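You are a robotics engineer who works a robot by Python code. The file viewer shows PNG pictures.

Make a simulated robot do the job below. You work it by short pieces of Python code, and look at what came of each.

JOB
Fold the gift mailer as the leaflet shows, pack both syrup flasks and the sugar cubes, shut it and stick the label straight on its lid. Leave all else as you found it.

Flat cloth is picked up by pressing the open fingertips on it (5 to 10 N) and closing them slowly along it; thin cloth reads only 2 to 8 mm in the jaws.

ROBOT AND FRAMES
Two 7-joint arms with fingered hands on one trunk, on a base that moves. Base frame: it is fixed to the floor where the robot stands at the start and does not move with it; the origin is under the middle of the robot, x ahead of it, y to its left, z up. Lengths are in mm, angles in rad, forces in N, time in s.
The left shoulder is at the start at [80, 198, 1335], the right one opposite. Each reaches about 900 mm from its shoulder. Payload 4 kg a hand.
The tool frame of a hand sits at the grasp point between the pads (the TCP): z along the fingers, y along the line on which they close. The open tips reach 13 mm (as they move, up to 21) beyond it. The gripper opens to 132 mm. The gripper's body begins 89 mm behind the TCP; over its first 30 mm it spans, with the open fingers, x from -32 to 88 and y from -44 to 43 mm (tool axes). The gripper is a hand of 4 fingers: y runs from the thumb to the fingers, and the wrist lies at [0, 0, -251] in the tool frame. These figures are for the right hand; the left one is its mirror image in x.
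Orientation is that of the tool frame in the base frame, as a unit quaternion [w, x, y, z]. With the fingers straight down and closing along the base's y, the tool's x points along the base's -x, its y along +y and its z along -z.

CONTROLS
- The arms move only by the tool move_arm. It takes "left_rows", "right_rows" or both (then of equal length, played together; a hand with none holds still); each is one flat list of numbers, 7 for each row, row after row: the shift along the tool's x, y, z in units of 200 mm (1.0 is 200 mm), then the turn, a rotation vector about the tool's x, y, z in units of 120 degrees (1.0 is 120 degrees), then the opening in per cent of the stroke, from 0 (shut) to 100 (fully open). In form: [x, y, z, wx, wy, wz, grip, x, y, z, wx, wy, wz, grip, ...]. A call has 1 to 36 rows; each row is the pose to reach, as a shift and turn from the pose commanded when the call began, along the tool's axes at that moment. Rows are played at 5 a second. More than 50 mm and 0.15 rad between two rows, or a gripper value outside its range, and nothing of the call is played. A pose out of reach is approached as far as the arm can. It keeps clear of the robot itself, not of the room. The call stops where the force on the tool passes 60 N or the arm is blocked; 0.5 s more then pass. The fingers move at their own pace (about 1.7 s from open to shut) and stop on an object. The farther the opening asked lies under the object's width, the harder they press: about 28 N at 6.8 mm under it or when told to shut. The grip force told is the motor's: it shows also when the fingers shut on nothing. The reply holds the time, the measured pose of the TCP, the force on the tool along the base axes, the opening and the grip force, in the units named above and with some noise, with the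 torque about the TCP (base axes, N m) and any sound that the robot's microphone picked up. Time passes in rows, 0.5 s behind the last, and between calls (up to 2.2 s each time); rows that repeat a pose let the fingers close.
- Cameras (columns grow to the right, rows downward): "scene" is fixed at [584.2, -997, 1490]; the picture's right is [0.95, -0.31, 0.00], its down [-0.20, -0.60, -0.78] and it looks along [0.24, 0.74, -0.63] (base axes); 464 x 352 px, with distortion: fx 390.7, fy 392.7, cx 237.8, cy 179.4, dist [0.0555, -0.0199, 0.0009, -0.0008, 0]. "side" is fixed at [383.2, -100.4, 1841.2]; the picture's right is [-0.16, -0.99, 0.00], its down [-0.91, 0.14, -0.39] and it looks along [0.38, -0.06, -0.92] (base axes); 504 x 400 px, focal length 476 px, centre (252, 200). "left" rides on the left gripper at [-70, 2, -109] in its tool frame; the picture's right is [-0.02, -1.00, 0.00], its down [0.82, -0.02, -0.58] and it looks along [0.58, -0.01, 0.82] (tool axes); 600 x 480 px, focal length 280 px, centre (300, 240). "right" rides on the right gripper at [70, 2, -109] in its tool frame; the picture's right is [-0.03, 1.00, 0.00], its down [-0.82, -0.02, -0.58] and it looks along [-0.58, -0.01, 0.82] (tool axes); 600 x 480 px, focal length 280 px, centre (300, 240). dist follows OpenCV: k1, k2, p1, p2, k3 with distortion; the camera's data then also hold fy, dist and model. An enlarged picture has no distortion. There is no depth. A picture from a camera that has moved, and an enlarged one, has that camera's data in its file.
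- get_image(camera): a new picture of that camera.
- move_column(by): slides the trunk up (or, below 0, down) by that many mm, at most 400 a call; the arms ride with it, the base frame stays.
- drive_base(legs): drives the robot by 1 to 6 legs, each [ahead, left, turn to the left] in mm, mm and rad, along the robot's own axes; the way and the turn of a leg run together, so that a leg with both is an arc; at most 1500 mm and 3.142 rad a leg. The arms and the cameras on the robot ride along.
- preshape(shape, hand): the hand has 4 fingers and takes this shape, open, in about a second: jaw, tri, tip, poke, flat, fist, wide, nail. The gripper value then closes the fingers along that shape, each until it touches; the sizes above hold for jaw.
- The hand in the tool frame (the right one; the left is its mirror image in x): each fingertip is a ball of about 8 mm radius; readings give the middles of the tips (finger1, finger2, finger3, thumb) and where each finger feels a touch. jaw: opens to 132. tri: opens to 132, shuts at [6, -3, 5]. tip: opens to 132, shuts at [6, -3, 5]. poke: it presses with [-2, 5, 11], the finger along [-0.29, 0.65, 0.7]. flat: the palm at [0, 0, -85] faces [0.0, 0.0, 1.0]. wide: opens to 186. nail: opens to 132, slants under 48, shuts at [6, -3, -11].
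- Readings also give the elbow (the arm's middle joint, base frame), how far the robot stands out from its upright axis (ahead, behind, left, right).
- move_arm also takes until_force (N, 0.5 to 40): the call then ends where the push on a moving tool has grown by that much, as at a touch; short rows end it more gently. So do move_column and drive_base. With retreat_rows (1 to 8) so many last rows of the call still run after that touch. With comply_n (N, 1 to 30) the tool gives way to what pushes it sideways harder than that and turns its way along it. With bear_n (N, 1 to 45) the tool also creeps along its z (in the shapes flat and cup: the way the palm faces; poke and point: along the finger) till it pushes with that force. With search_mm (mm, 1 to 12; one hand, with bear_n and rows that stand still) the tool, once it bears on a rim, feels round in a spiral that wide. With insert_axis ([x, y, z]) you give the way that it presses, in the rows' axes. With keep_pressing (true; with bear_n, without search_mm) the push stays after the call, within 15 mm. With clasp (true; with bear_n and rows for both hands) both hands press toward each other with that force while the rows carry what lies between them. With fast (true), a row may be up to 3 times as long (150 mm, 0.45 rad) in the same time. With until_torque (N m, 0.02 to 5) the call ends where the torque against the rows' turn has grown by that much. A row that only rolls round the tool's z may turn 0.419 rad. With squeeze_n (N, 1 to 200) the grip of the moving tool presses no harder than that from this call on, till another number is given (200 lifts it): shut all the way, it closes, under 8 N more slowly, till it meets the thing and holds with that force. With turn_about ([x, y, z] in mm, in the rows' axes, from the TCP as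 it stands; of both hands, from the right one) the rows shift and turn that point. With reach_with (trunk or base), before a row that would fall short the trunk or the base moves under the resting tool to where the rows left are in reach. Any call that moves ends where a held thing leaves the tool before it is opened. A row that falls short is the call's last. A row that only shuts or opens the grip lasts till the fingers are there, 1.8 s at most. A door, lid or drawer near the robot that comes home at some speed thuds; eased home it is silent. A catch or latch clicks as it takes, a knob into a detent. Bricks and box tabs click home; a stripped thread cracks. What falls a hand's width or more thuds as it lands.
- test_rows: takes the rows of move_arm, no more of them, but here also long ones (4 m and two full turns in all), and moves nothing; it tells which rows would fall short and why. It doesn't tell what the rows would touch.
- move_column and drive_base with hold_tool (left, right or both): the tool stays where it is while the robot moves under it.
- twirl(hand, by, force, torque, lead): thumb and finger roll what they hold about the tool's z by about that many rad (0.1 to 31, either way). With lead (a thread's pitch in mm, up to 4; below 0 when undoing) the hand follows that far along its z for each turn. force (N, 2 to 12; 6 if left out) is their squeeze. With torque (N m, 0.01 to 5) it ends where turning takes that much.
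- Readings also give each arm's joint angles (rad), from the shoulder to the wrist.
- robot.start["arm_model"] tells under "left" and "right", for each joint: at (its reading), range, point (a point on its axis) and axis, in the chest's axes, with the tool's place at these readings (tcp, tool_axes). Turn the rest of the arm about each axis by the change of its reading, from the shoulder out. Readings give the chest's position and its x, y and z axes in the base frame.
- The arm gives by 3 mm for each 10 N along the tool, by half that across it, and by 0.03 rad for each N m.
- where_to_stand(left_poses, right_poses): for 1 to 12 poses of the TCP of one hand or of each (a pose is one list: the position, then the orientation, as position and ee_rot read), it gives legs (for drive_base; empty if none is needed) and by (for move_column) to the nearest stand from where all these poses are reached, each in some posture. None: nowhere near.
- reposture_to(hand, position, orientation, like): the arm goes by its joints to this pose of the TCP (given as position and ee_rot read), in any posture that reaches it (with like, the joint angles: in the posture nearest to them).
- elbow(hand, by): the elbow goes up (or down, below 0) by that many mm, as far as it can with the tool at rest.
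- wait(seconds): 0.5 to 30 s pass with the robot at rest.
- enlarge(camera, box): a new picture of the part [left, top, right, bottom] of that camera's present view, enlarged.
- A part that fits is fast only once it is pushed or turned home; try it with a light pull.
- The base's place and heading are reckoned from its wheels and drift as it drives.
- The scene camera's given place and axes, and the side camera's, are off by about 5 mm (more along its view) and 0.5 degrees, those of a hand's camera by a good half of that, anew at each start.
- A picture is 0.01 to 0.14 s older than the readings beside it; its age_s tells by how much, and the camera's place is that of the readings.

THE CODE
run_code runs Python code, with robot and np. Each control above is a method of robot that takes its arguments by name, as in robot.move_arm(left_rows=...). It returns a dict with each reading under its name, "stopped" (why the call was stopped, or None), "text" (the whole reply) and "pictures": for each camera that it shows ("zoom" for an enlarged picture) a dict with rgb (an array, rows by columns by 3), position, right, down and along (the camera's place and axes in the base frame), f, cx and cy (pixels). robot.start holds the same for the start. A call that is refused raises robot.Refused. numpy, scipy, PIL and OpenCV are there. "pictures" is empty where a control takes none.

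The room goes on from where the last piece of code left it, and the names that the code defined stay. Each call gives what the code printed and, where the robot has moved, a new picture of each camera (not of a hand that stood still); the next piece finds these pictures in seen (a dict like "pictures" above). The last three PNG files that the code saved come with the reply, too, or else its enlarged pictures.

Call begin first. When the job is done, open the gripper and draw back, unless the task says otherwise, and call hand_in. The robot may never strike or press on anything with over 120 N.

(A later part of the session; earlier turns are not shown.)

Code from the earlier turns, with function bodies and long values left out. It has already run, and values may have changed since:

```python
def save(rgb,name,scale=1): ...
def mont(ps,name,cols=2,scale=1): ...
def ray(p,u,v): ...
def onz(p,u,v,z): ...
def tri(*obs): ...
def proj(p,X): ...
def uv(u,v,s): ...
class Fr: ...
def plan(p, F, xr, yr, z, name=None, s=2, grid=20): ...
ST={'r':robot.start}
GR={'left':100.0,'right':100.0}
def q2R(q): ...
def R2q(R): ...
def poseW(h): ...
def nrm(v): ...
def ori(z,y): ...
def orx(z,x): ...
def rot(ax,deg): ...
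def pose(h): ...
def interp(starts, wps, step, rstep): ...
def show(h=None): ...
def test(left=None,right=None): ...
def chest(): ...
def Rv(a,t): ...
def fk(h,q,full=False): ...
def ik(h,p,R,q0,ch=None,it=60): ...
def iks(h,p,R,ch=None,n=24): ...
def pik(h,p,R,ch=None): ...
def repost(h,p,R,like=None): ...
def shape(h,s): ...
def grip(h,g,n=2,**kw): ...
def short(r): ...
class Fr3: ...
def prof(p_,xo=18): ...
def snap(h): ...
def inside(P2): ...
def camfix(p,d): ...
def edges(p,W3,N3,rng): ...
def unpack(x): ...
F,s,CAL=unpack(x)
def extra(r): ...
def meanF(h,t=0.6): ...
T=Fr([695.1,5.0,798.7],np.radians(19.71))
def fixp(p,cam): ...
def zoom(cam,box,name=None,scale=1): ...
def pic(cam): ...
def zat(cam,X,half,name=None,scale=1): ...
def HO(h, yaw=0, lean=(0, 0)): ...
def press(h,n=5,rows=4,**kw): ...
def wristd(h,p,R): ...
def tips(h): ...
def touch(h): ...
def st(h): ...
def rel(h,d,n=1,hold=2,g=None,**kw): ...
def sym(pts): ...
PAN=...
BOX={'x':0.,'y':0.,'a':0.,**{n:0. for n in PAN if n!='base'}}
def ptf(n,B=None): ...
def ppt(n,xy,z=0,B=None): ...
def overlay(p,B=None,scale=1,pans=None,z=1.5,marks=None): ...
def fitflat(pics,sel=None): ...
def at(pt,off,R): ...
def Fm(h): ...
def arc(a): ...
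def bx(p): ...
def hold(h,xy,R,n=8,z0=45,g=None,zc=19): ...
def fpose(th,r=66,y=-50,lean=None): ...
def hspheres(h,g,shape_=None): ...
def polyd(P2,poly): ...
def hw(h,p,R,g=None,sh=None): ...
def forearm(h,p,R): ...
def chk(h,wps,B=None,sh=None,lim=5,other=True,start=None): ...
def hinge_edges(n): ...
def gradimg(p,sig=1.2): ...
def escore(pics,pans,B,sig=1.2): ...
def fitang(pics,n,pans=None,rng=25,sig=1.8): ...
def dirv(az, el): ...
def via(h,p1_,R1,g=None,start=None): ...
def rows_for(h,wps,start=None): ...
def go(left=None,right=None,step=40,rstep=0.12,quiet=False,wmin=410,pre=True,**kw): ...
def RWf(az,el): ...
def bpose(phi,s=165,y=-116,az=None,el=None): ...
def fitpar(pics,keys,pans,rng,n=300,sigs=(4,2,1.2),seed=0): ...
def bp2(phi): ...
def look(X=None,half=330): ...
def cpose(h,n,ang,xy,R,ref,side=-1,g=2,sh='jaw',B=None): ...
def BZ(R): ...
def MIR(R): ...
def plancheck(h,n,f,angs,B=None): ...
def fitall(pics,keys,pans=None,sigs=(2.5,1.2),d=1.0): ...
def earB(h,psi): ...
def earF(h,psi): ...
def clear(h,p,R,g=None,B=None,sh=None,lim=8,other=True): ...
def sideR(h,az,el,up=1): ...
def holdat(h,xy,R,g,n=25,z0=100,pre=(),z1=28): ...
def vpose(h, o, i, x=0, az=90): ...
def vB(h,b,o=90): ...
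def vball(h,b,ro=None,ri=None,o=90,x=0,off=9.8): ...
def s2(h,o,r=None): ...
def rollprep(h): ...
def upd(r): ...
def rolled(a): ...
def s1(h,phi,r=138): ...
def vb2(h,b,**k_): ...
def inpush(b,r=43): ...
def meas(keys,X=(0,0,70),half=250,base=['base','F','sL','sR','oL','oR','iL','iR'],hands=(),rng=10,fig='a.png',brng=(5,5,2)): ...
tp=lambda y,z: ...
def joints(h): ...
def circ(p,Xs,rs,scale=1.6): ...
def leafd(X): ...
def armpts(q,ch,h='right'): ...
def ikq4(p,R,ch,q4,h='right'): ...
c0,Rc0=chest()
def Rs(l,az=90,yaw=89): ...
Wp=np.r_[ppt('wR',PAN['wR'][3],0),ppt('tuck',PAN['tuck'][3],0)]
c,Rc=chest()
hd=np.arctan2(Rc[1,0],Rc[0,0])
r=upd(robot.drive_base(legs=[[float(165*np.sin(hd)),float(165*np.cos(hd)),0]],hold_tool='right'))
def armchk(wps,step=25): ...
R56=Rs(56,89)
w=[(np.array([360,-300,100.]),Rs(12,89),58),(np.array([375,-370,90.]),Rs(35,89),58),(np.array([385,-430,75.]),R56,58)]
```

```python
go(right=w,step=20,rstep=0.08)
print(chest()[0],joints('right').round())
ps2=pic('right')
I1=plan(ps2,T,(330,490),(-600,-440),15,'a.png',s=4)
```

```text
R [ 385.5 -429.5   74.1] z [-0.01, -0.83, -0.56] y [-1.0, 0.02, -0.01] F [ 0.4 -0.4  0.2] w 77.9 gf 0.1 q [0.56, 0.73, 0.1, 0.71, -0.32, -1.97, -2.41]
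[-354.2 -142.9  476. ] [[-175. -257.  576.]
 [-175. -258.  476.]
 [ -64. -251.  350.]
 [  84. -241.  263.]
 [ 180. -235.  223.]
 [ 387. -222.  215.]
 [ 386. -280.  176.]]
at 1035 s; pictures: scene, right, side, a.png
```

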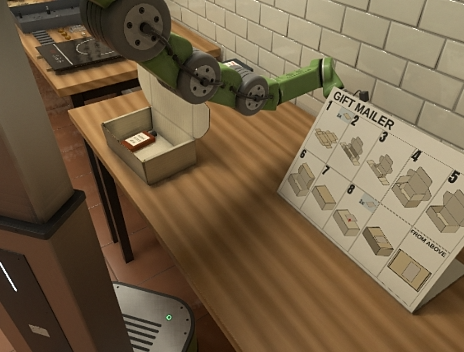

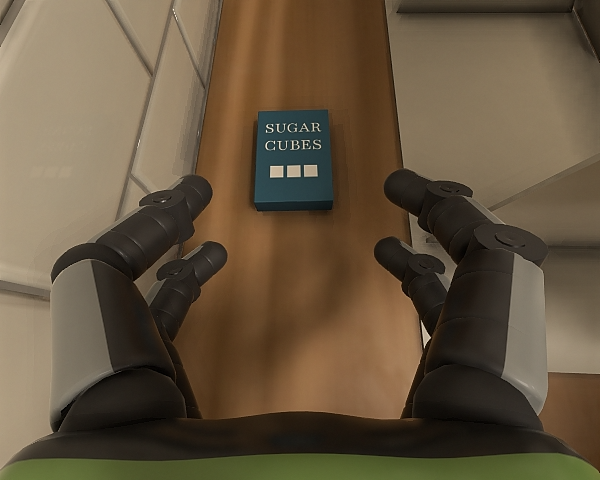

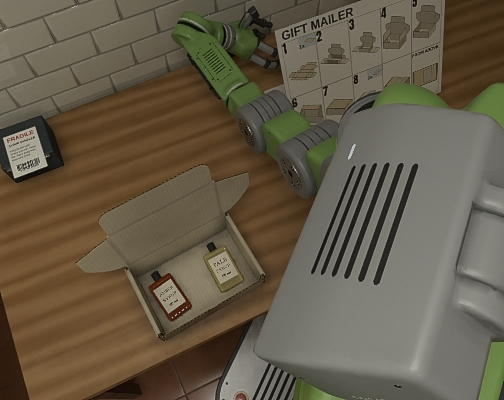

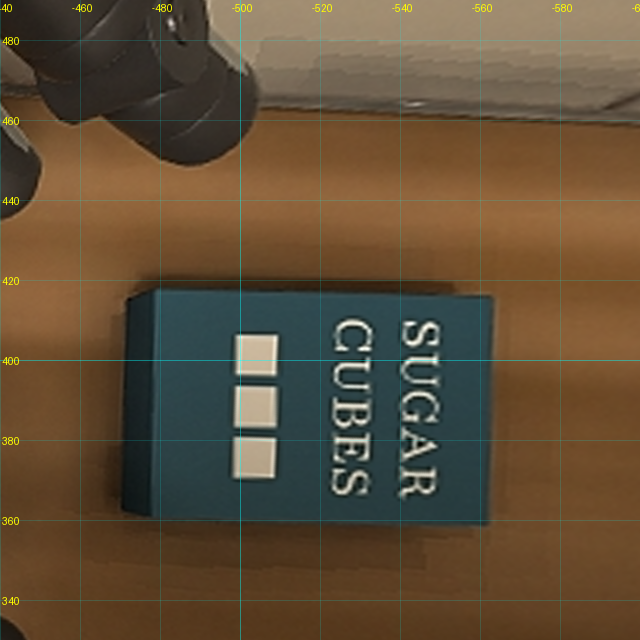

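```python
go(right=(np.array([388,-480,72.]),R56,58),step=15,quiet=True)
r=upd(robot.move_column(by=-45,hold_tool='right')); extra(r); show('right'); print(chest()[0])
pg=at(np.array([388.5,-494,10]),(-18,0,5),R56); print(pg)
w=[(pg+[0,0,18],R56,56),(pg,R56,56)]
armchk(w)
go(right=w[0],step=12)
print(tips('right').round(1),chest()[0])
```

```text
R [ 387.1 -479.4   70. ] z [-0.02, -0.83, -0.56] y [-1.0, 0.02, 0.0] F [-0.2  0.6  0.1] w 77.9 gf 0.1 q [0.65, 0.72, 0.11, 0.84, -0.33, -1.98, -2.57]
[-354.1 -142.7  432.8]
[ 388.4 -499.9   27.7]
ikerr 0.0 margin 0.43 wd max 627 leaf arm 33 hand 104 wing 42 table 2 xmax 455
R [ 387.7 -498.9   45.6] z [-0.02, -0.83, -0.56] y [-1.0, 0.02, 0.0] F [-0.4  0.   0.4] w 73.6 gf 0.1 q [0.68, 0.76, 0.06, 0.76, -0.39, -1.87, -2.57]
[[ 344.2 -511.8   58.2]
 [ 343.6 -493.5   27. ]
 [ 432.  -493.9   27.5]
 [ 433.1 -514.5   58.5]] [-354.  -143.   432.8]
at 1038 s; pictures: scene, right, left, side
```

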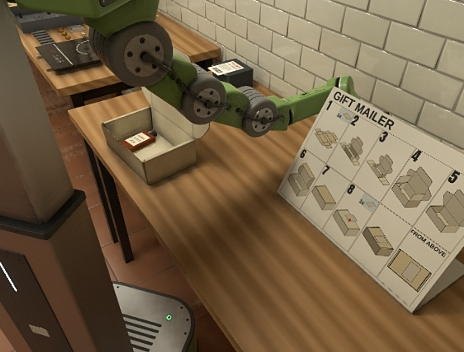

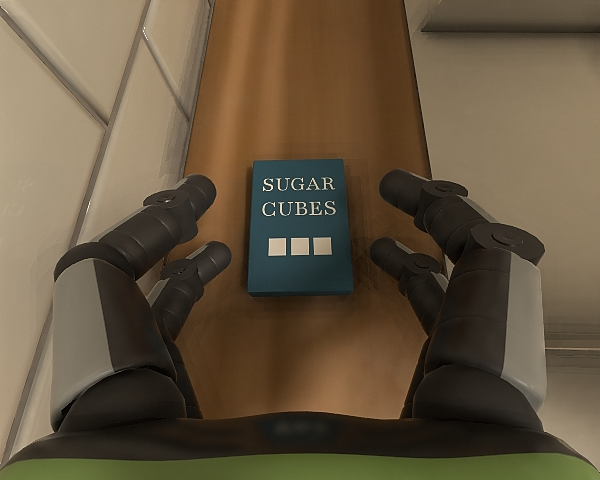

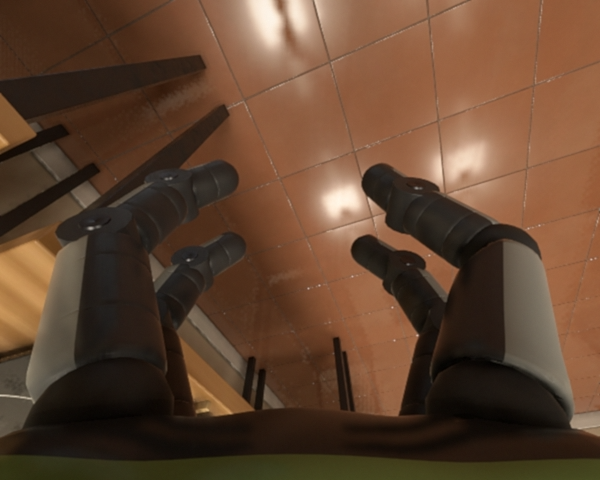

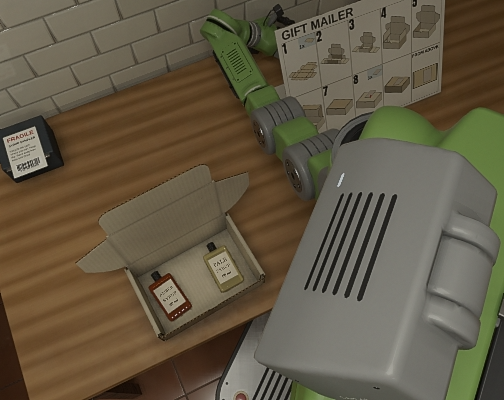

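```python
go(right=(pg+[0,0,-1],R56,56),step=2,until_force=3)
print(tips('right').round(1))
grip('right',0,2,squeeze_n=8); show('right'); print(touch('right'),tips('right').round(1))
pt=np.array([388.5,-494,10.])
w=[(at(np.array([x,y,10.]),(-18,0,5),Rs(l,89)),Rs(l,89),43) for x,y,l in ((388.5,-440,54),(388,-380,44),(380,-320,35),(368,-262,30))]
armchk(w)
```

```text
STOPPED: stopped in row 10 (right hand): the force on the tool changed by as much as was asked; the commanded pose now lies on the row's line, as far along as the tool got
R [ 388.1 -500.    29. ] z [-0.01, -0.83, -0.56] y [-1.0, 0.01, -0.0] F [ 0.5 -0.7  1.4] w 73.7 gf 0.1 q [0.68, 0.77, 0.03, 0.72, -0.41, -1.81, -2.56]
[[ 344.7 -513.3   41.4]
 [ 342.6 -493.1   10.8]
 [ 433.9 -494.8   11.2]
 [ 433.6 -515.3   41.9]]
R [ 387.9 -499.6   28.9] z [-0.01, -0.83, -0.56] y [-1.0, 0.01, -0.0] F [-0.1 -0.4  1.6] w 17.9 gf 7.9 q [0.68, 0.77, 0.03, 0.72, -0.41, -1.81, -2.56]
[None, [-19.0, 31.5, 6.9], [-19.2, -29.7, 5.6], None] [[ 382.4 -513.6   41.2]
 [ 352.3 -493.8   11.2]
 [ 422.1 -494.    11.5]
 [ 394.  -513.2   41.5]]
ikerr 0.0 margin 0.48 wd max 624 leaf arm 44 hand 116 wing -9 table 2 xmax 453
at 1047 s; pictures: scene, right, side
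```

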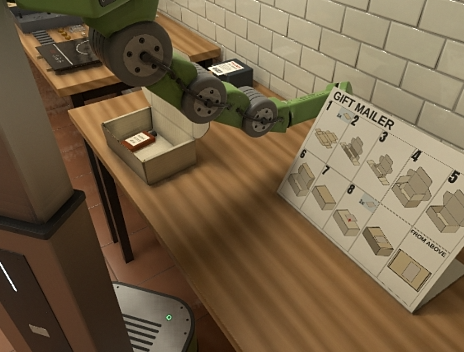

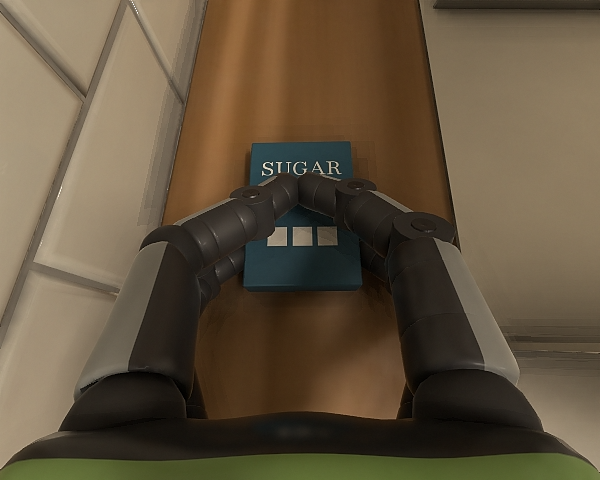

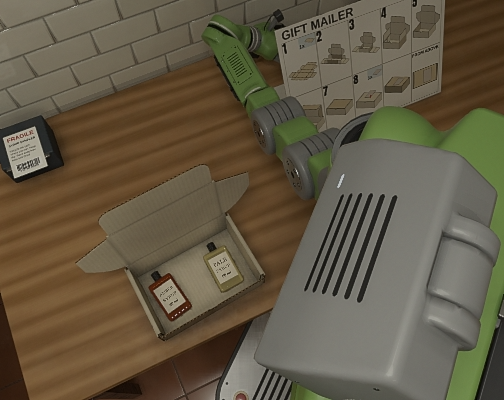

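```python
def dp(x,y,l,z=12.3): return (at(np.array([x,y,z]),(-18,0,5),Rs(l,89)),Rs(l,89),0)
w=[dp(388,-490,56),dp(388,-450,50),dp(387,-400,41)]
armchk([(a_,b_,43) for a_,b_,_ in w]); go(right=w,step=8,rstep=0.04,until_force=8)
print(touch('right'),tips('right').round(1))
w=[dp(382,-340,33),dp(372,-270,29)]
armchk([(a_,b_,43) for a_,b_,_ in w])
```

```text
ikerr 0.0 margin 0.47 wd max 625 leaf arm 36 hand 112 wing 28 table 4 xmax 452
R [ 387.7 -410.8   26.5] z [-0.01, -0.66, -0.75] y [-1.0, 0.02, 0.0] F [ 0.5 -1.7  2.3] w 17.8 gf 8.0 q [0.6, 0.7, 0.16, 0.82, -0.02, -2.06, -2.49]
[None, [-18.1, 29.9, 5.3], [-20.4, -29.3, 6.7], None] [[ 382.1 -427.4   34.9]
 [ 352.1 -399.7   10.8]
 [ 421.9 -401.2   11.2]
 [ 393.7 -427.2   35.2]]
ikerr 0.0 margin 0.55 wd max 602 leaf arm 74 hand 120 wing -6 table 3 xmax 446
at 1053 s; pictures: scene, right, side
```

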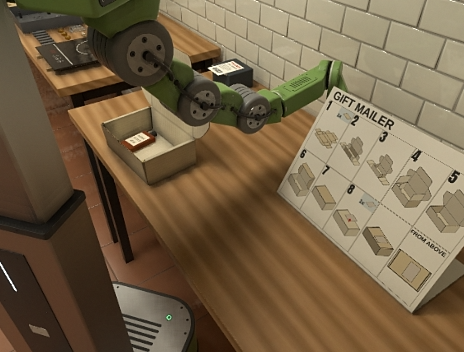

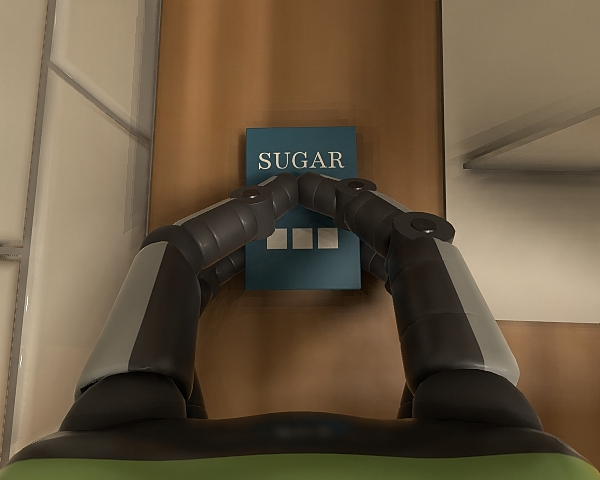

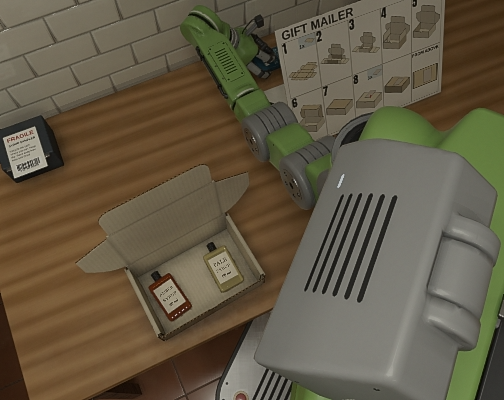

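```python
go(right=dp(385,-375,35,14.5),step=6,rstep=0.04,quiet=True)
r=upd(robot.move_column(by=75,hold_tool='right')); extra(r); show('right'); print(chest()[0],tips('right').round(1),touch('right'))
w=[dp(382,-340,31,12.5),dp(374,-272,28,12.5)]
armchk([(a_,b_,43) for a_,b_,_ in w])
```

```text
R [ 383.7 -385.6   29.2] z [-0.01, -0.58, -0.82] y [-1.0, 0.02, 0.0] F [-0.7 -0.3  0.2] w 17.8 gf 7.8 q [0.6, 0.73, 0.08, 0.71, -0.01, -1.88, -2.47]
[-353.5 -141.6  504.8] [[ 378.2 -403.    35.8]
 [ 348.2 -373.    14.7]
 [ 418.  -374.4   15. ]
 [ 389.8 -402.8   36.2]] [None, [-17.5, 30.0, 4.4], [-18.2, -28.5, 5.2], None]
ikerr 0.0 margin 0.55 wd max 620 leaf arm 78 hand 117 wing 41 table 4 xmax 446
at 1058 s; pictures: scene, right, left, side
```

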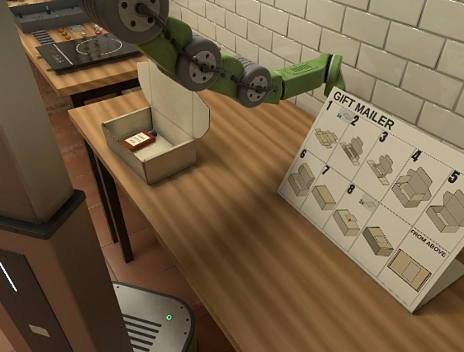

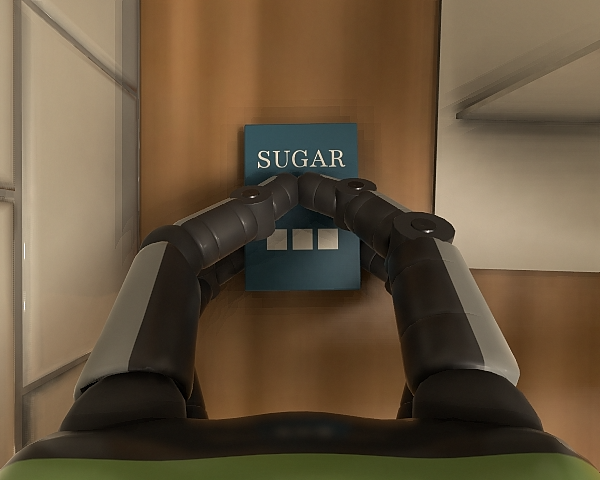

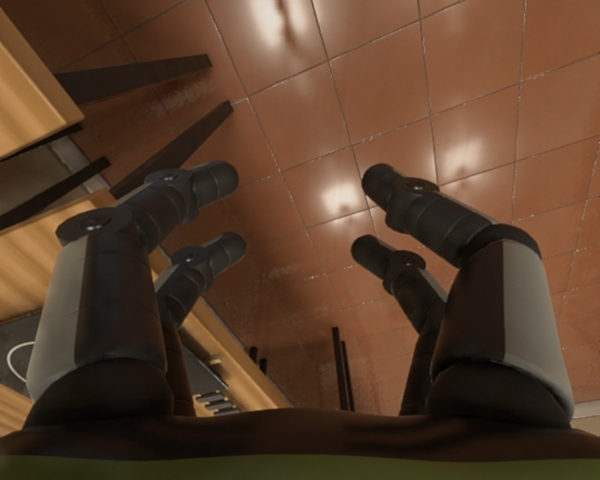

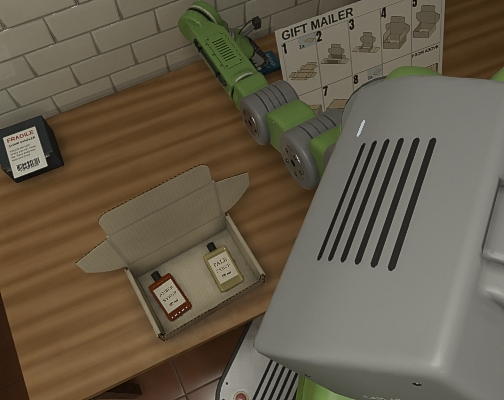

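```python
w=[dp(382,-340,31,12.5),dp(376,-262,28,12.5),dp(376,-260,28,11.3)]
armchk([(a_,b_,43) for a_,b_,_ in w])
go(right=w,step=8,rstep=0.04,until_force=8)
print(touch('right'),tips('right').round(1))
grip('right',58,3)
p,R=pose('right')
w=[(p+[0,0,45],R,58),(np.array([372,-280,80.]),Rs(0,89,89),58)]+via('right',(372,-283,80),HO('right',0),80,start=(np.array([372,-280,80.]),Rs(0,89,89)))
armchk(w)
```

```text
ikerr 0.0 margin 0.55 wd max 620 leaf arm 78 hand 117 wing 45 table 3 xmax 446
R [ 376.7 -274.7   24.9] z [-0.01, -0.46, -0.89] y [-1.0, 0.02, 0.0] F [ 0.4 -0.1  0.5] w 17.8 gf 7.4 q [0.44, 0.7, 0.14, 0.71, 0.19, -2.01, -2.29]
[None, [-17.4, 30.1, 4.9], [-19.1, -27.9, 5.0], None] [[ 371.1 -292.9   29.2]
 [ 341.2 -260.4   12.1]
 [ 411.  -261.8   12.3]
 [ 382.7 -292.7   29.6]]
ikerr 0.0 margin 0.52 wd max 610 leaf arm 52 hand 56 wing 46 table 26 xmax 448
at 1067 s; pictures: scene, right, side
```

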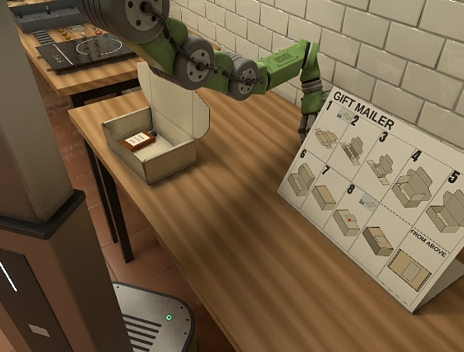

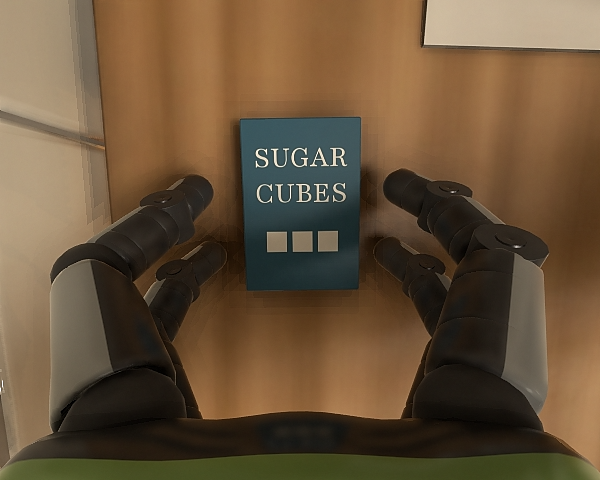

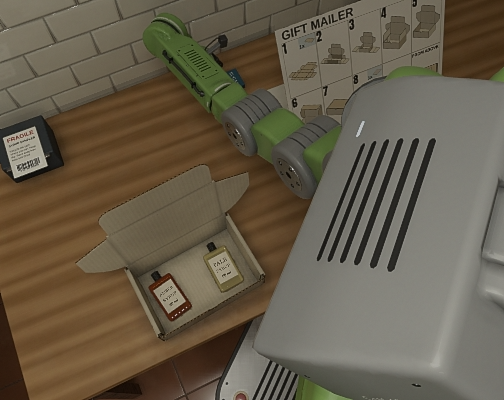

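```python
go(right=w,step=15,rstep=0.1)
ps3=pic('right'); I1=plan(ps3,T,(310,450),(-360,-210),15,'a.png',s=4)
```

```text
R [ 370.2 -282.6   78.8] z [0.0, -0.0, -1.0] y [0.0, 1.0, -0.0] F [-0.6 -0.4 -0.2] w 103.2 gf 0.2 q [0.67, 0.46, 0.59, 0.73, 0.79, -2.23, -0.82]
at 1073 s; pictures: scene, right, side, a.png
```

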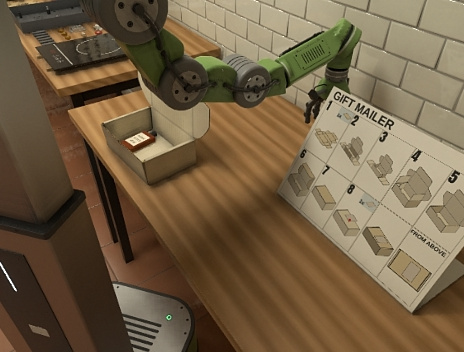

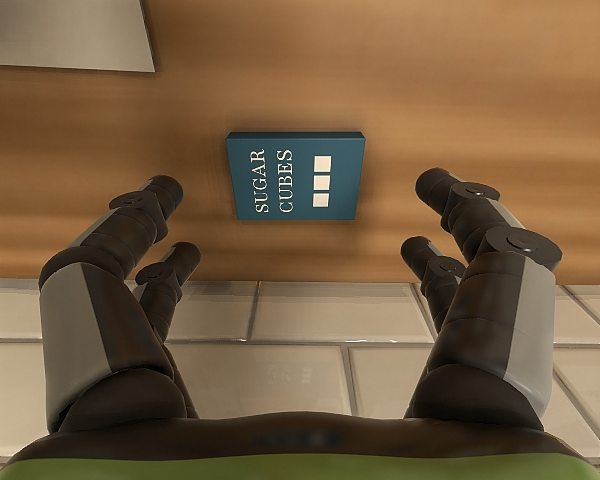

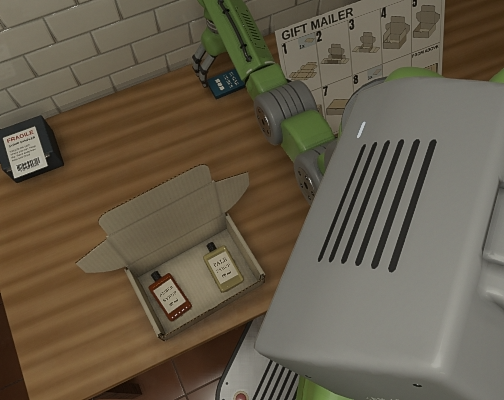

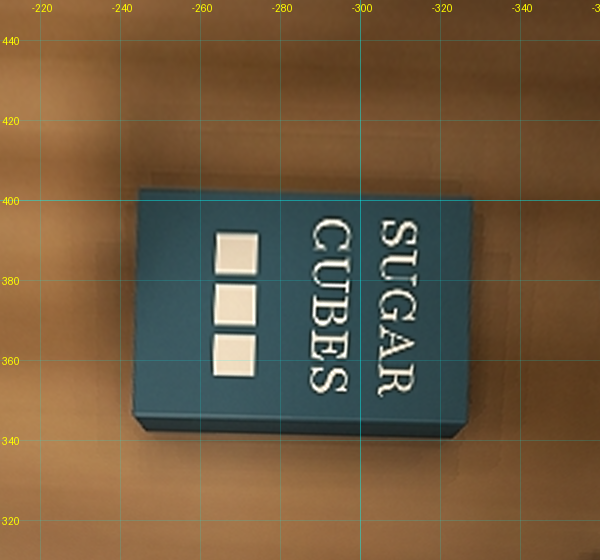

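```python
Rg=HO('right',-1.5)
w=[(np.array([374,-285.5,35.]),Rg,76),(np.array([374,-285.5,14.]),Rg,76)]
armchk(w)
go(right=w[0],step=12,quiet=True); go(right=w[1],step=2,until_force=3); print(tips('right').round(1))
if Fm('right')[2]>1.5: rel('right',(0,0,0.8),1,2)
grip('right',0,2,squeeze_n=10); show('right'); print(touch('right'),tips('right').round(1))
ZS=pose('right')[0][2]
go(right=(pose('right')[0]+[0,0,15],Rg),step=5); print(meanF('right'))
```

```text
ikerr 0.0 margin 0.63 wd max 599 leaf arm 37 hand 72 wing 69 table 1 xmax 432
  STOPPED: stopped in row 12 (right hand): the force on the tool changed by as much as was asked; the commanded pose now lies on the row's line, as far along as the tool got
R [ 374.6 -285.3   15.5] z [-0.0, 0.0, -1.0] y [0.02, 1.0, 0.0] F [ 0.4 -0.  -0.4] w 96.4 gf 0.1 q [0.68, 0.54, 0.4, 0.68, 0.65, -1.98, -0.95]
[[ 357.7 -227.3   10. ]
 [ 393.8 -227.7   11.4]
 [ 391.5 -343.2   10.3]
 [ 354.  -342.7   11.2]]
R [ 374.3 -284.6   15.5] z [0.0, 0.0, -1.0] y [0.02, 1.0, 0.0] F [ 0.9 -0.3  2.7] w 82.3 gf 9.7 q [0.68, 0.54, 0.4, 0.68, 0.65, -1.98, -0.95]
[[18.0, 45.9, 8.7], [-18.2, 45.5, 8.0], [-17.7, -46.9, 9.8], [17.9, -42.4, 4.8]] [[ 357.5 -235.1   10.8]
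 [ 393.  -234.9   11.3]
 [ 391.1 -334.7   10.4]
 [ 354.8 -333.2   10.4]]
R [ 374.  -284.7   29. ] z [0.01, -0.0, -1.0] y [0.02, 1.0, -0.0] F [ 0.1  0.4 -0.7] w 79.5 gf 9.7 q [0.67, 0.51, 0.45, 0.7, 0.68, -2.03, -0.92]
[-0.   0.1 -0.6]
at 1080 s; pictures: scene, right, side
```

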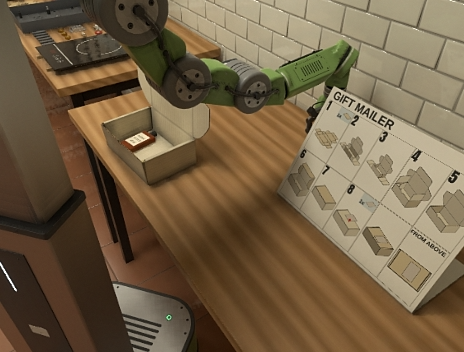

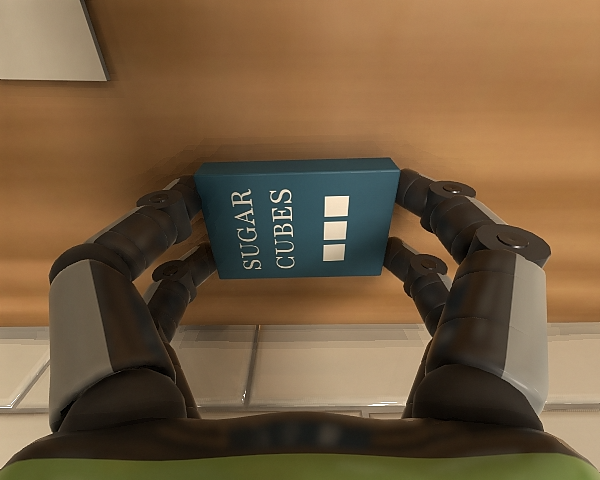

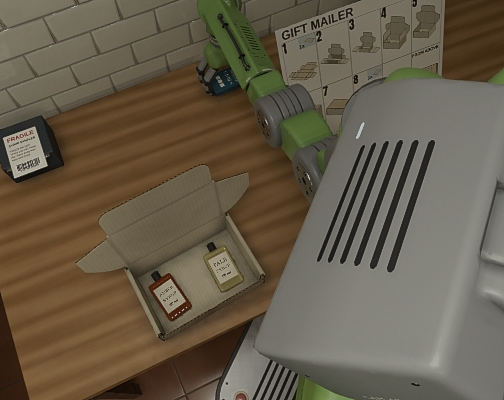

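```python
print(touch('right'))
w=[(np.array([372,-270,70.]),Rg,0),(np.array([330,-250,125.]),Rg,0),(np.array([235,-250,130.]),Rg,0)]
armchk([(a_,b_,63) for a_,b_,_ in w]); go(right=w,step=15)
c,Rc=chest(); dv=Rc.T@np.array([-275,-40,0.])
r=upd(robot.drive_base(legs=[[float(dv[0]),float(dv[1]),0]])); extra(r); show('right'); print(chest()[0],touch('right'))
```

```text
[[18.2, 42.4, 5.5], [-17.8, 41.8, 4.3], [-19.0, -43.4, 4.2], [18.2, -42.9, 5.2]]
ikerr 0.0 margin 0.25 wd max 583 leaf arm 47 hand 39 wing 70 table 36 xmax 431
R [ 234.9 -249.8  129.9] z [0.0, 0.0, -1.0] y [0.02, 1.0, 0.0] F [ 0.3 -0.2 -0.9] w 79.5 gf 10.1 q [0.61, -0.29, 1.33, 0.93, 1.07, -2.6, -0.47]
R [ -32.  -288.5  130.8] z [0.0, 0.0, -1.0] y [0.02, 1.0, 0.0] F [-0.9 -0.5  0. ] w 79.5 gf 9.9 q [0.61, -0.28, 1.32, 0.93, 1.07, -2.6, -0.47]
[-623.6 -182.8  509.4] [[17.7, 41.9, 5.5], [-18.1, 41.8, 5.3], [-18.6, -42.9, 4.6], [17.7, -42.8, 5.2]]
at 1087 s; pictures: scene, right, left, side
```

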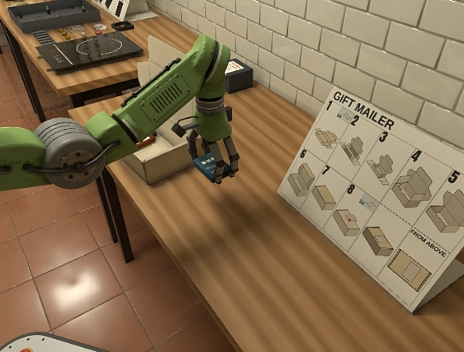

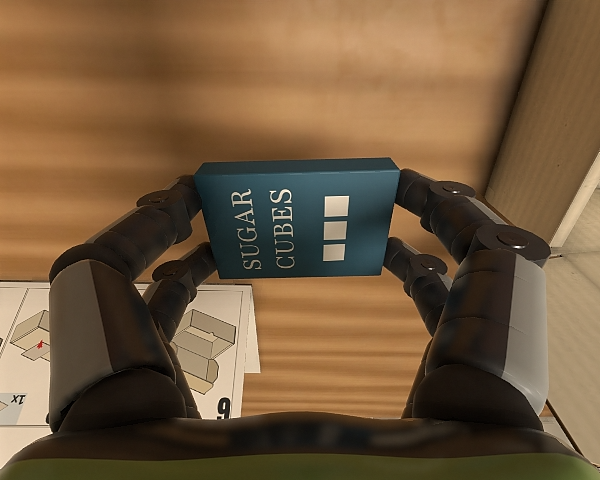

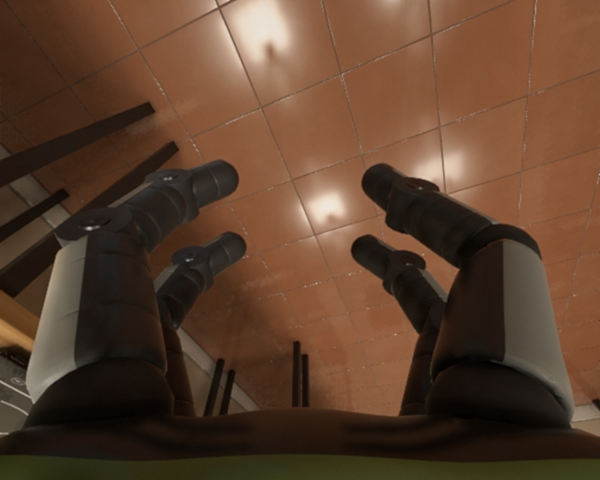

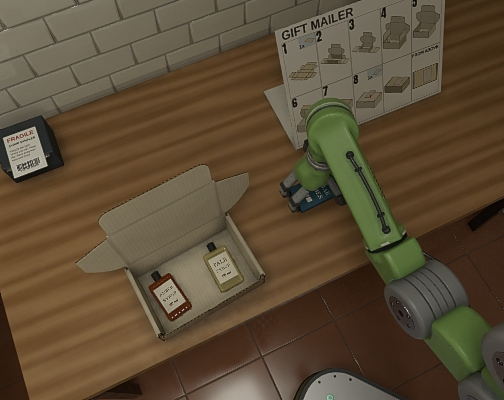

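```python
c,Rc=chest(); hd=np.arctan2(Rc[1,0],Rc[0,0])
r=upd(robot.drive_base(legs=[[0,0,float(-hd)],[0,float(-5-c[1]),0]],hold_tool='right')); extra(r); show(); print(chest(),touch('right'))
Rq=HO('right',BOX['a']+90)
w=[(np.array([-90,-280,135.]),Rg,0)]+via('right',(-90,-250,135),Rq,0,start=(np.array([-90,-280,135.]),Rg))+[(bx((-15,-60,135)),Rq,0),(bx((-15,0,130)),Rq,0)]
chk('right',[(a_,b_,63) for a_,b_,_ in w],start=(*pose('right'),63),lim=12)
```

```text
L [-268.1  546.2  211.4] z [0.0, 0.0, -1.0] y [0.48, -0.88, -0.0] F [ 0.5 -0.8 -0.3] w 52.6 gf 0.0 q [0.94, -0.11, 1.68, 0.42, 1.1, -2.64, -0.9]
R [ -32.3 -291.5  130.7] z [-0.0, 0.0, -1.0] y [0.03, 1.0, 0.0] F [-0.8  0.3 -0.9] w 79.5 gf 10.4 q [0.15, 0.28, 0.96, 0.65, 0.93, -2.42, -0.78]
(array([-617.9,   -3.3,  503.3]), array([[ 1.,  0.,  0.],
       [-0.,  1.,  0.],
       [-0., -0.,  1.]])) [[18.0, 42.3, 5.3], [-18.1, 42.0, 5.4], [-18.7, -42.7, 5.1], [19.4, -42.7, 5.1]]
at 1096 s; pictures: scene, left, side
```

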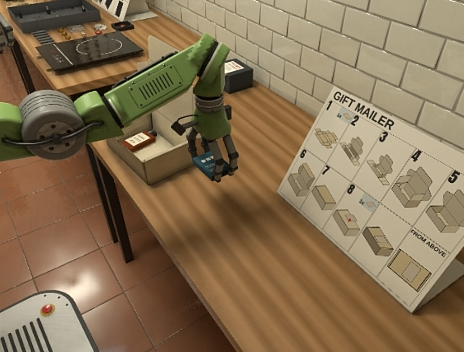

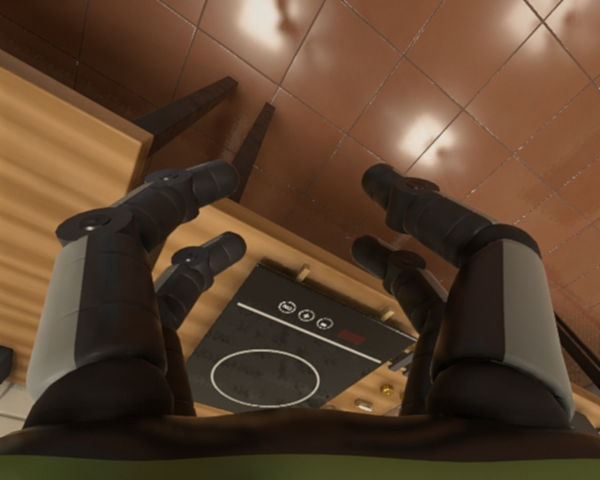

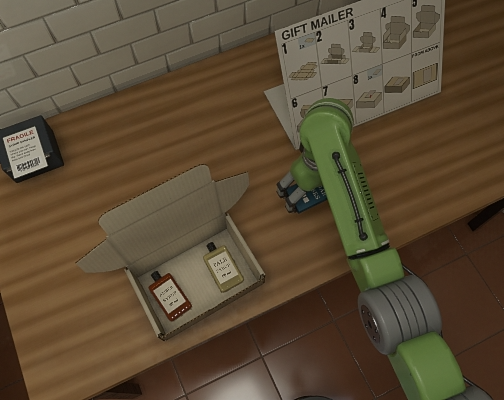

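```python
sd=zat('side',bx((0,0,25)),150)
Lb=HO('left',BOX['a'])
w=[(np.array([-120,300,150.]),Lb,100),(bx((-30,5,135)),Lb,100),(bx((-15,2,125)),Lb,100)]
chk('left',w,lim=12); go(left=w)
pl=pic('left')
I1=plan(pl,T,(-150,20),(-110,110),25,s=3.5);I2=plan(sd,T,(-150,20),(-110,110),25,s=3.5)
mont([I1,I2],'a.png',2)
```

```text
L [-75.2  -0.5 124.2] z [0.0, -0.0, -1.0] y [0.03, -1.0, 0.0] F [ 0.8 -0.3  0. ] w 130.7 gf 0.0 q [-0.38, 0.13, 1.29, 0.41, 0.85, -2.31, -0.3]
at 1101 s; pictures: scene, left, side, a.png
```

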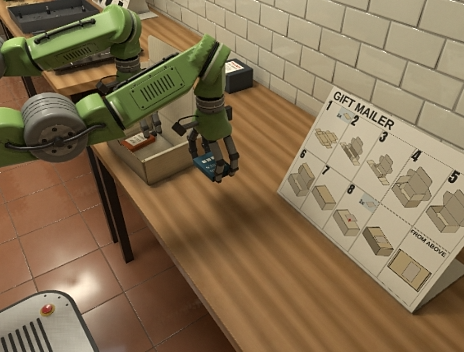

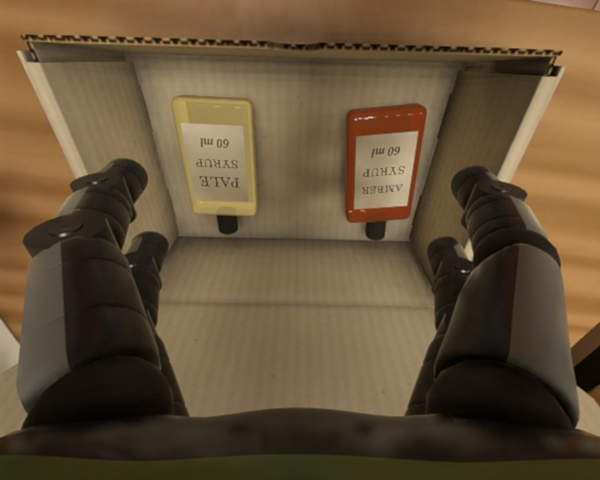

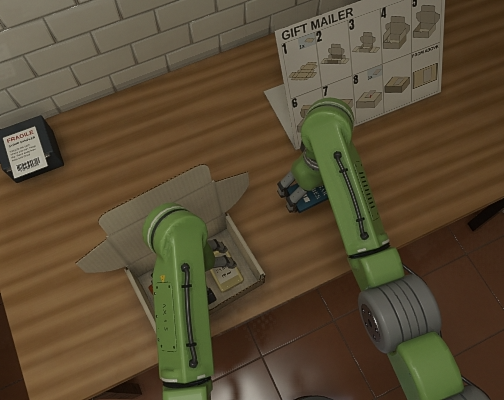

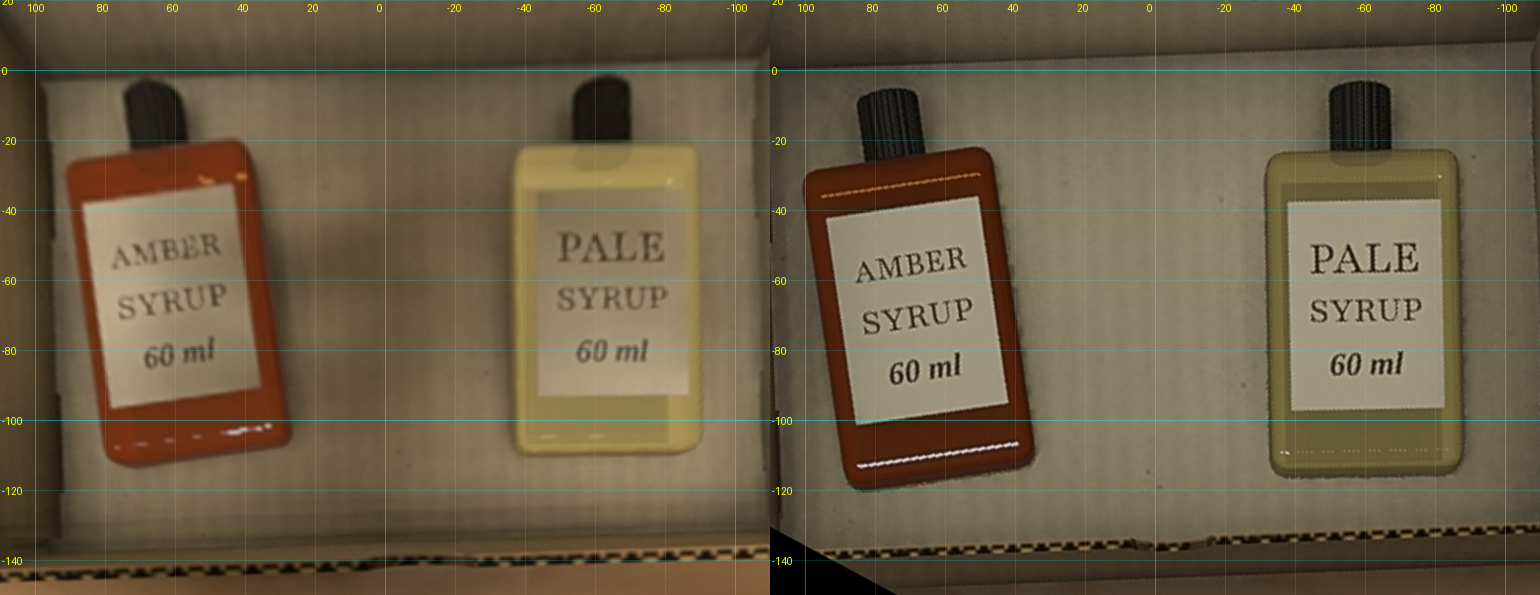

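```python
DR={'t':np.array([4.2,-5.8,0]),'a':-0.3,'c':np.array([-65,0,0.])}
def fixp(p,cam):
    q=camfix(p,CAL[cam])
    if cam in('side','scene'):
        Rz=rot('z',DR['a']); cw=T.w(DR['c']); q['position']=Rz@(np.array(q['position'])-cw)+cw+T.R@DR['t']
        for k_ in('right','down','along'): q[k_]=Rz@np.array(q[k_])
    return q
w=[(bx((-30,5,135)),Lb,60),(np.array([-110,300,140.]),Lb,40)]
chk('left',w,lim=12); go(left=w,quiet=True)
BOX['y']-=4
P_=meas(['lid'],half=230,base=['base','F','B'],brng=(4,4,1.5))
mont([overlay(pl,scale=1.5)],'b.png',1)
```

```text
{'x': -59.29, 'y': -7.1, 'a': 1.75} 20.9
lid -0.5 q 1.8;
at 1104 s; pictures: scene, left, side, a.png, b.png
```

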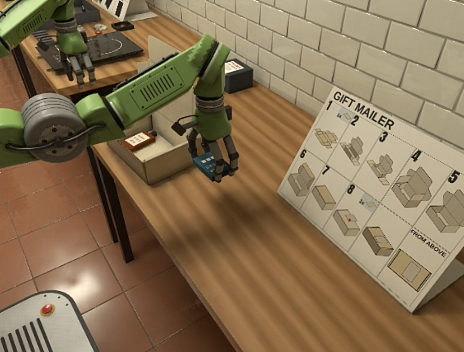

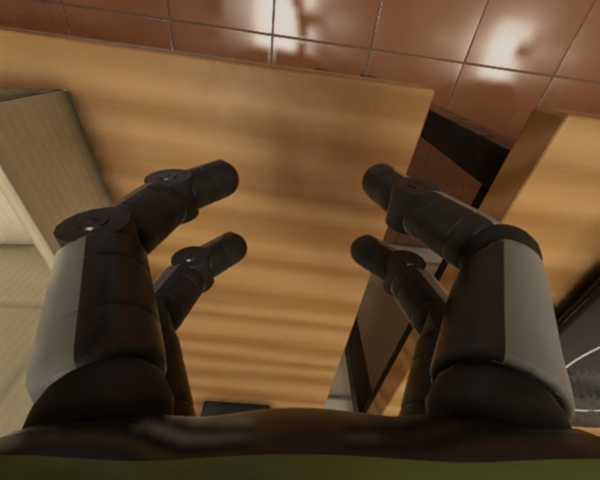

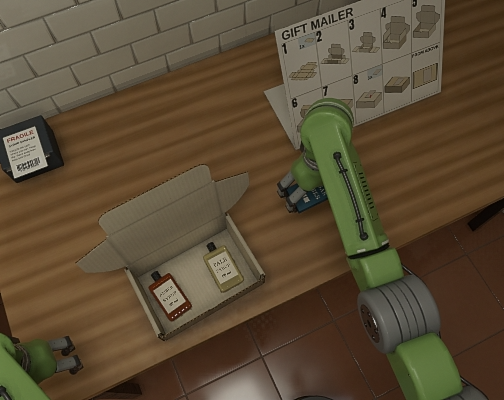

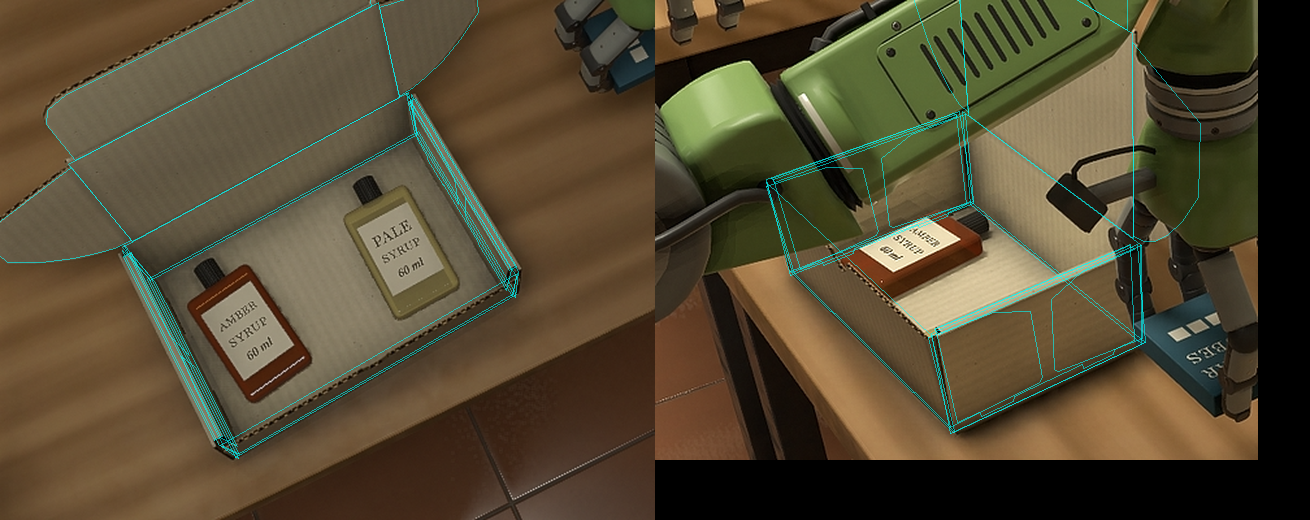

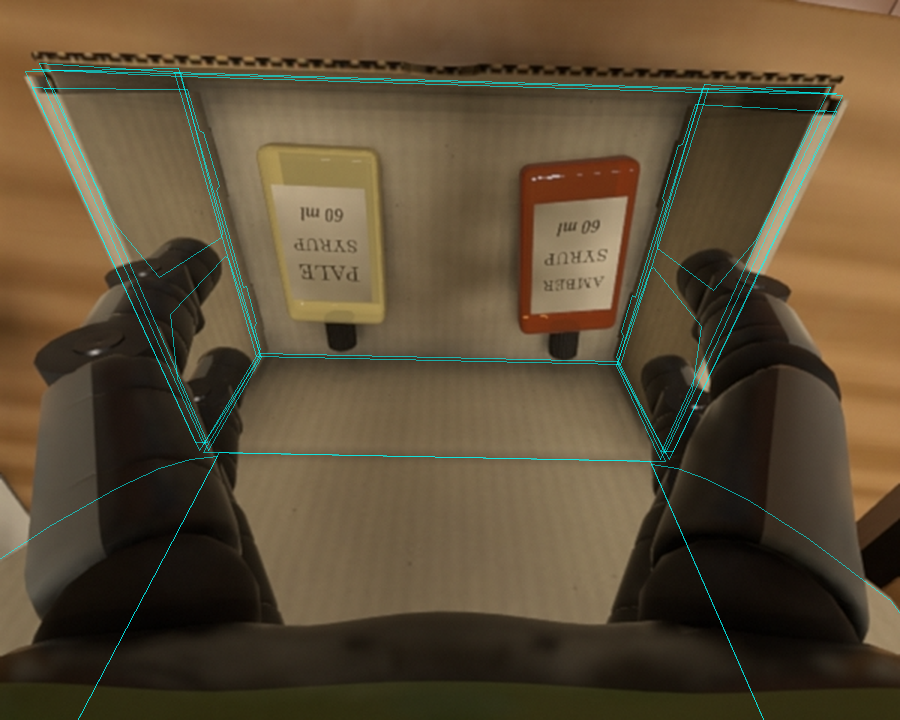

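```python
BOX['F']=85.5
Rq=HO('right',93)
w=[(np.array([-90,-280,135.]),Rg,0)]+via('right',(-90,-250,135),Rq,0,start=(np.array([-90,-280,135.]),Rg))+[(np.array([-70,-60,135.]),Rq,0),(np.array([-60,-4,120.]),Rq,0)]
chk('right',[(a_,b_,63) for a_,b_,_ in w],start=(*pose('right'),63),lim=12)
for g in (63,68): print(clear('right',np.array([-59.5,-4,19.]),Rq,g,lim=12))
go(right=w,step=20,rstep=0.09)
go(right=(np.array([-60,-4,60.]),Rq),step=8,until_force=3)
pr=pic('right'); plan(pr,T,(-150,20),(-110,110),23,'a.png',s=4);
```

```text
{'base': (3, 'dist+'), 'F': (9, 'mid+'), 'B': (9, 'mid-'), 'table': (6, 'dist+')}
{'base': (3, 'dist+'), 'F': (7, 'mid+'), 'B': (7, 'mid-'), 'table': (6, 'dist+')}
R [-61.8  -2.1 122.3] z [0.0, 0.01, -1.0] y [-1.0, -0.06, -0.0] F [ 0.4  0.5 -1.7] w 79.5 gf 9.8 q [-0.41, 0.27, 1.02, 0.56, 0.87, -2.33, -1.94]
R [-57.4  -6.   56.8] z [-0.0, -0.0, -1.0] y [-1.0, -0.05, 0.0] F [ 0.3 -0.  -0.7] w 79.5 gf 10.0 q [-0.41, 0.3, 0.83, 0.6, 0.73, -2.13, -2.06]
at 1115 s; pictures: scene, right, side, a.png
```

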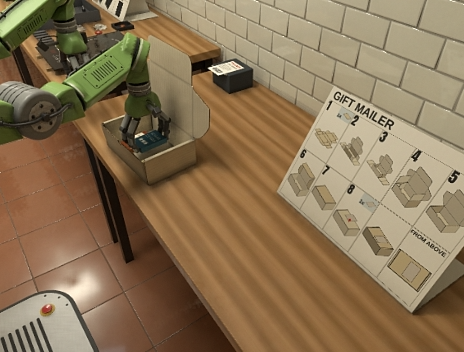

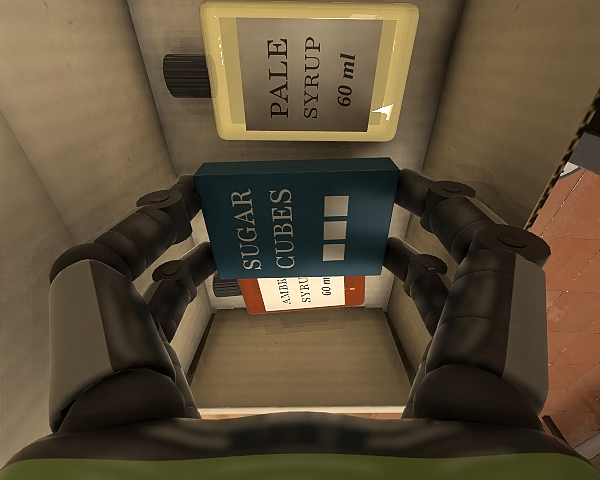

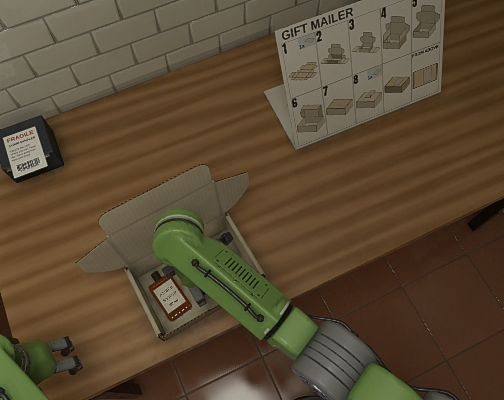

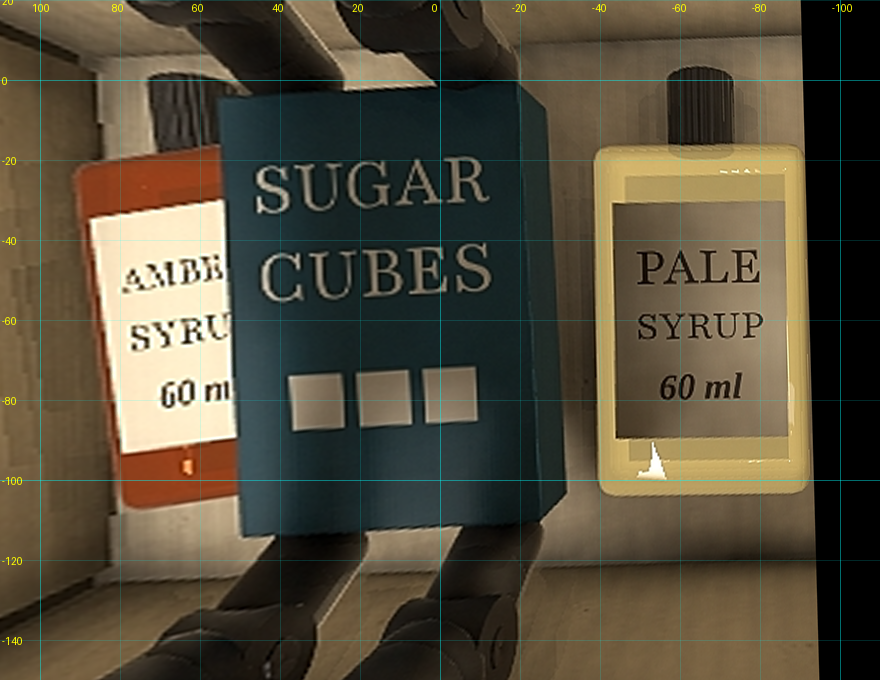

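```python
go(right=(np.array([-58.5,-3.8,42.]),Rq),step=5,quiet=True)
r=go(right=(np.array([-58.5,-3.8,15.]),Rq),step=1.5,until_force=2)
print(meanF('right'))
if pose('right')[0][2]<22:
    grip('right',68,2)
    go(right=[(np.array([-58.5,-3.8,45.]),Rq),(np.array([-60,-4,120.]),Rq)],step=8)
    pr=pic('right'); plan(pr,T,(-150,20),(-110,110),20,'a.png',s=4)
```

```text
STOPPED: stopped in row 19 (right hand): the force on the tool changed by as much as was asked; the commanded pose now lies on the row's line, as far along as the tool got
R [-58.5  -3.8  19.8] z [0.0, 0.0, -1.0] y [-1.0, -0.05, -0.0] F [-0.2  0.3  0.2] w 79.5 gf 10.3 q [-0.41, 0.32, 0.72, 0.6, 0.66, -2.0, -2.14]
[ 0.2  0.4 -0.3]
R [-59.1  -4.5 118.6] z [-0.0, 0.0, -1.0] y [-1.0, -0.05, 0.0] F [-0.3 -0.1  0.9] w 87.8 gf 0.1 q [-0.4, 0.28, 1.0, 0.54, 0.85, -2.31, -1.96]
at 1126 s; pictures: scene, right, side, a.png
```

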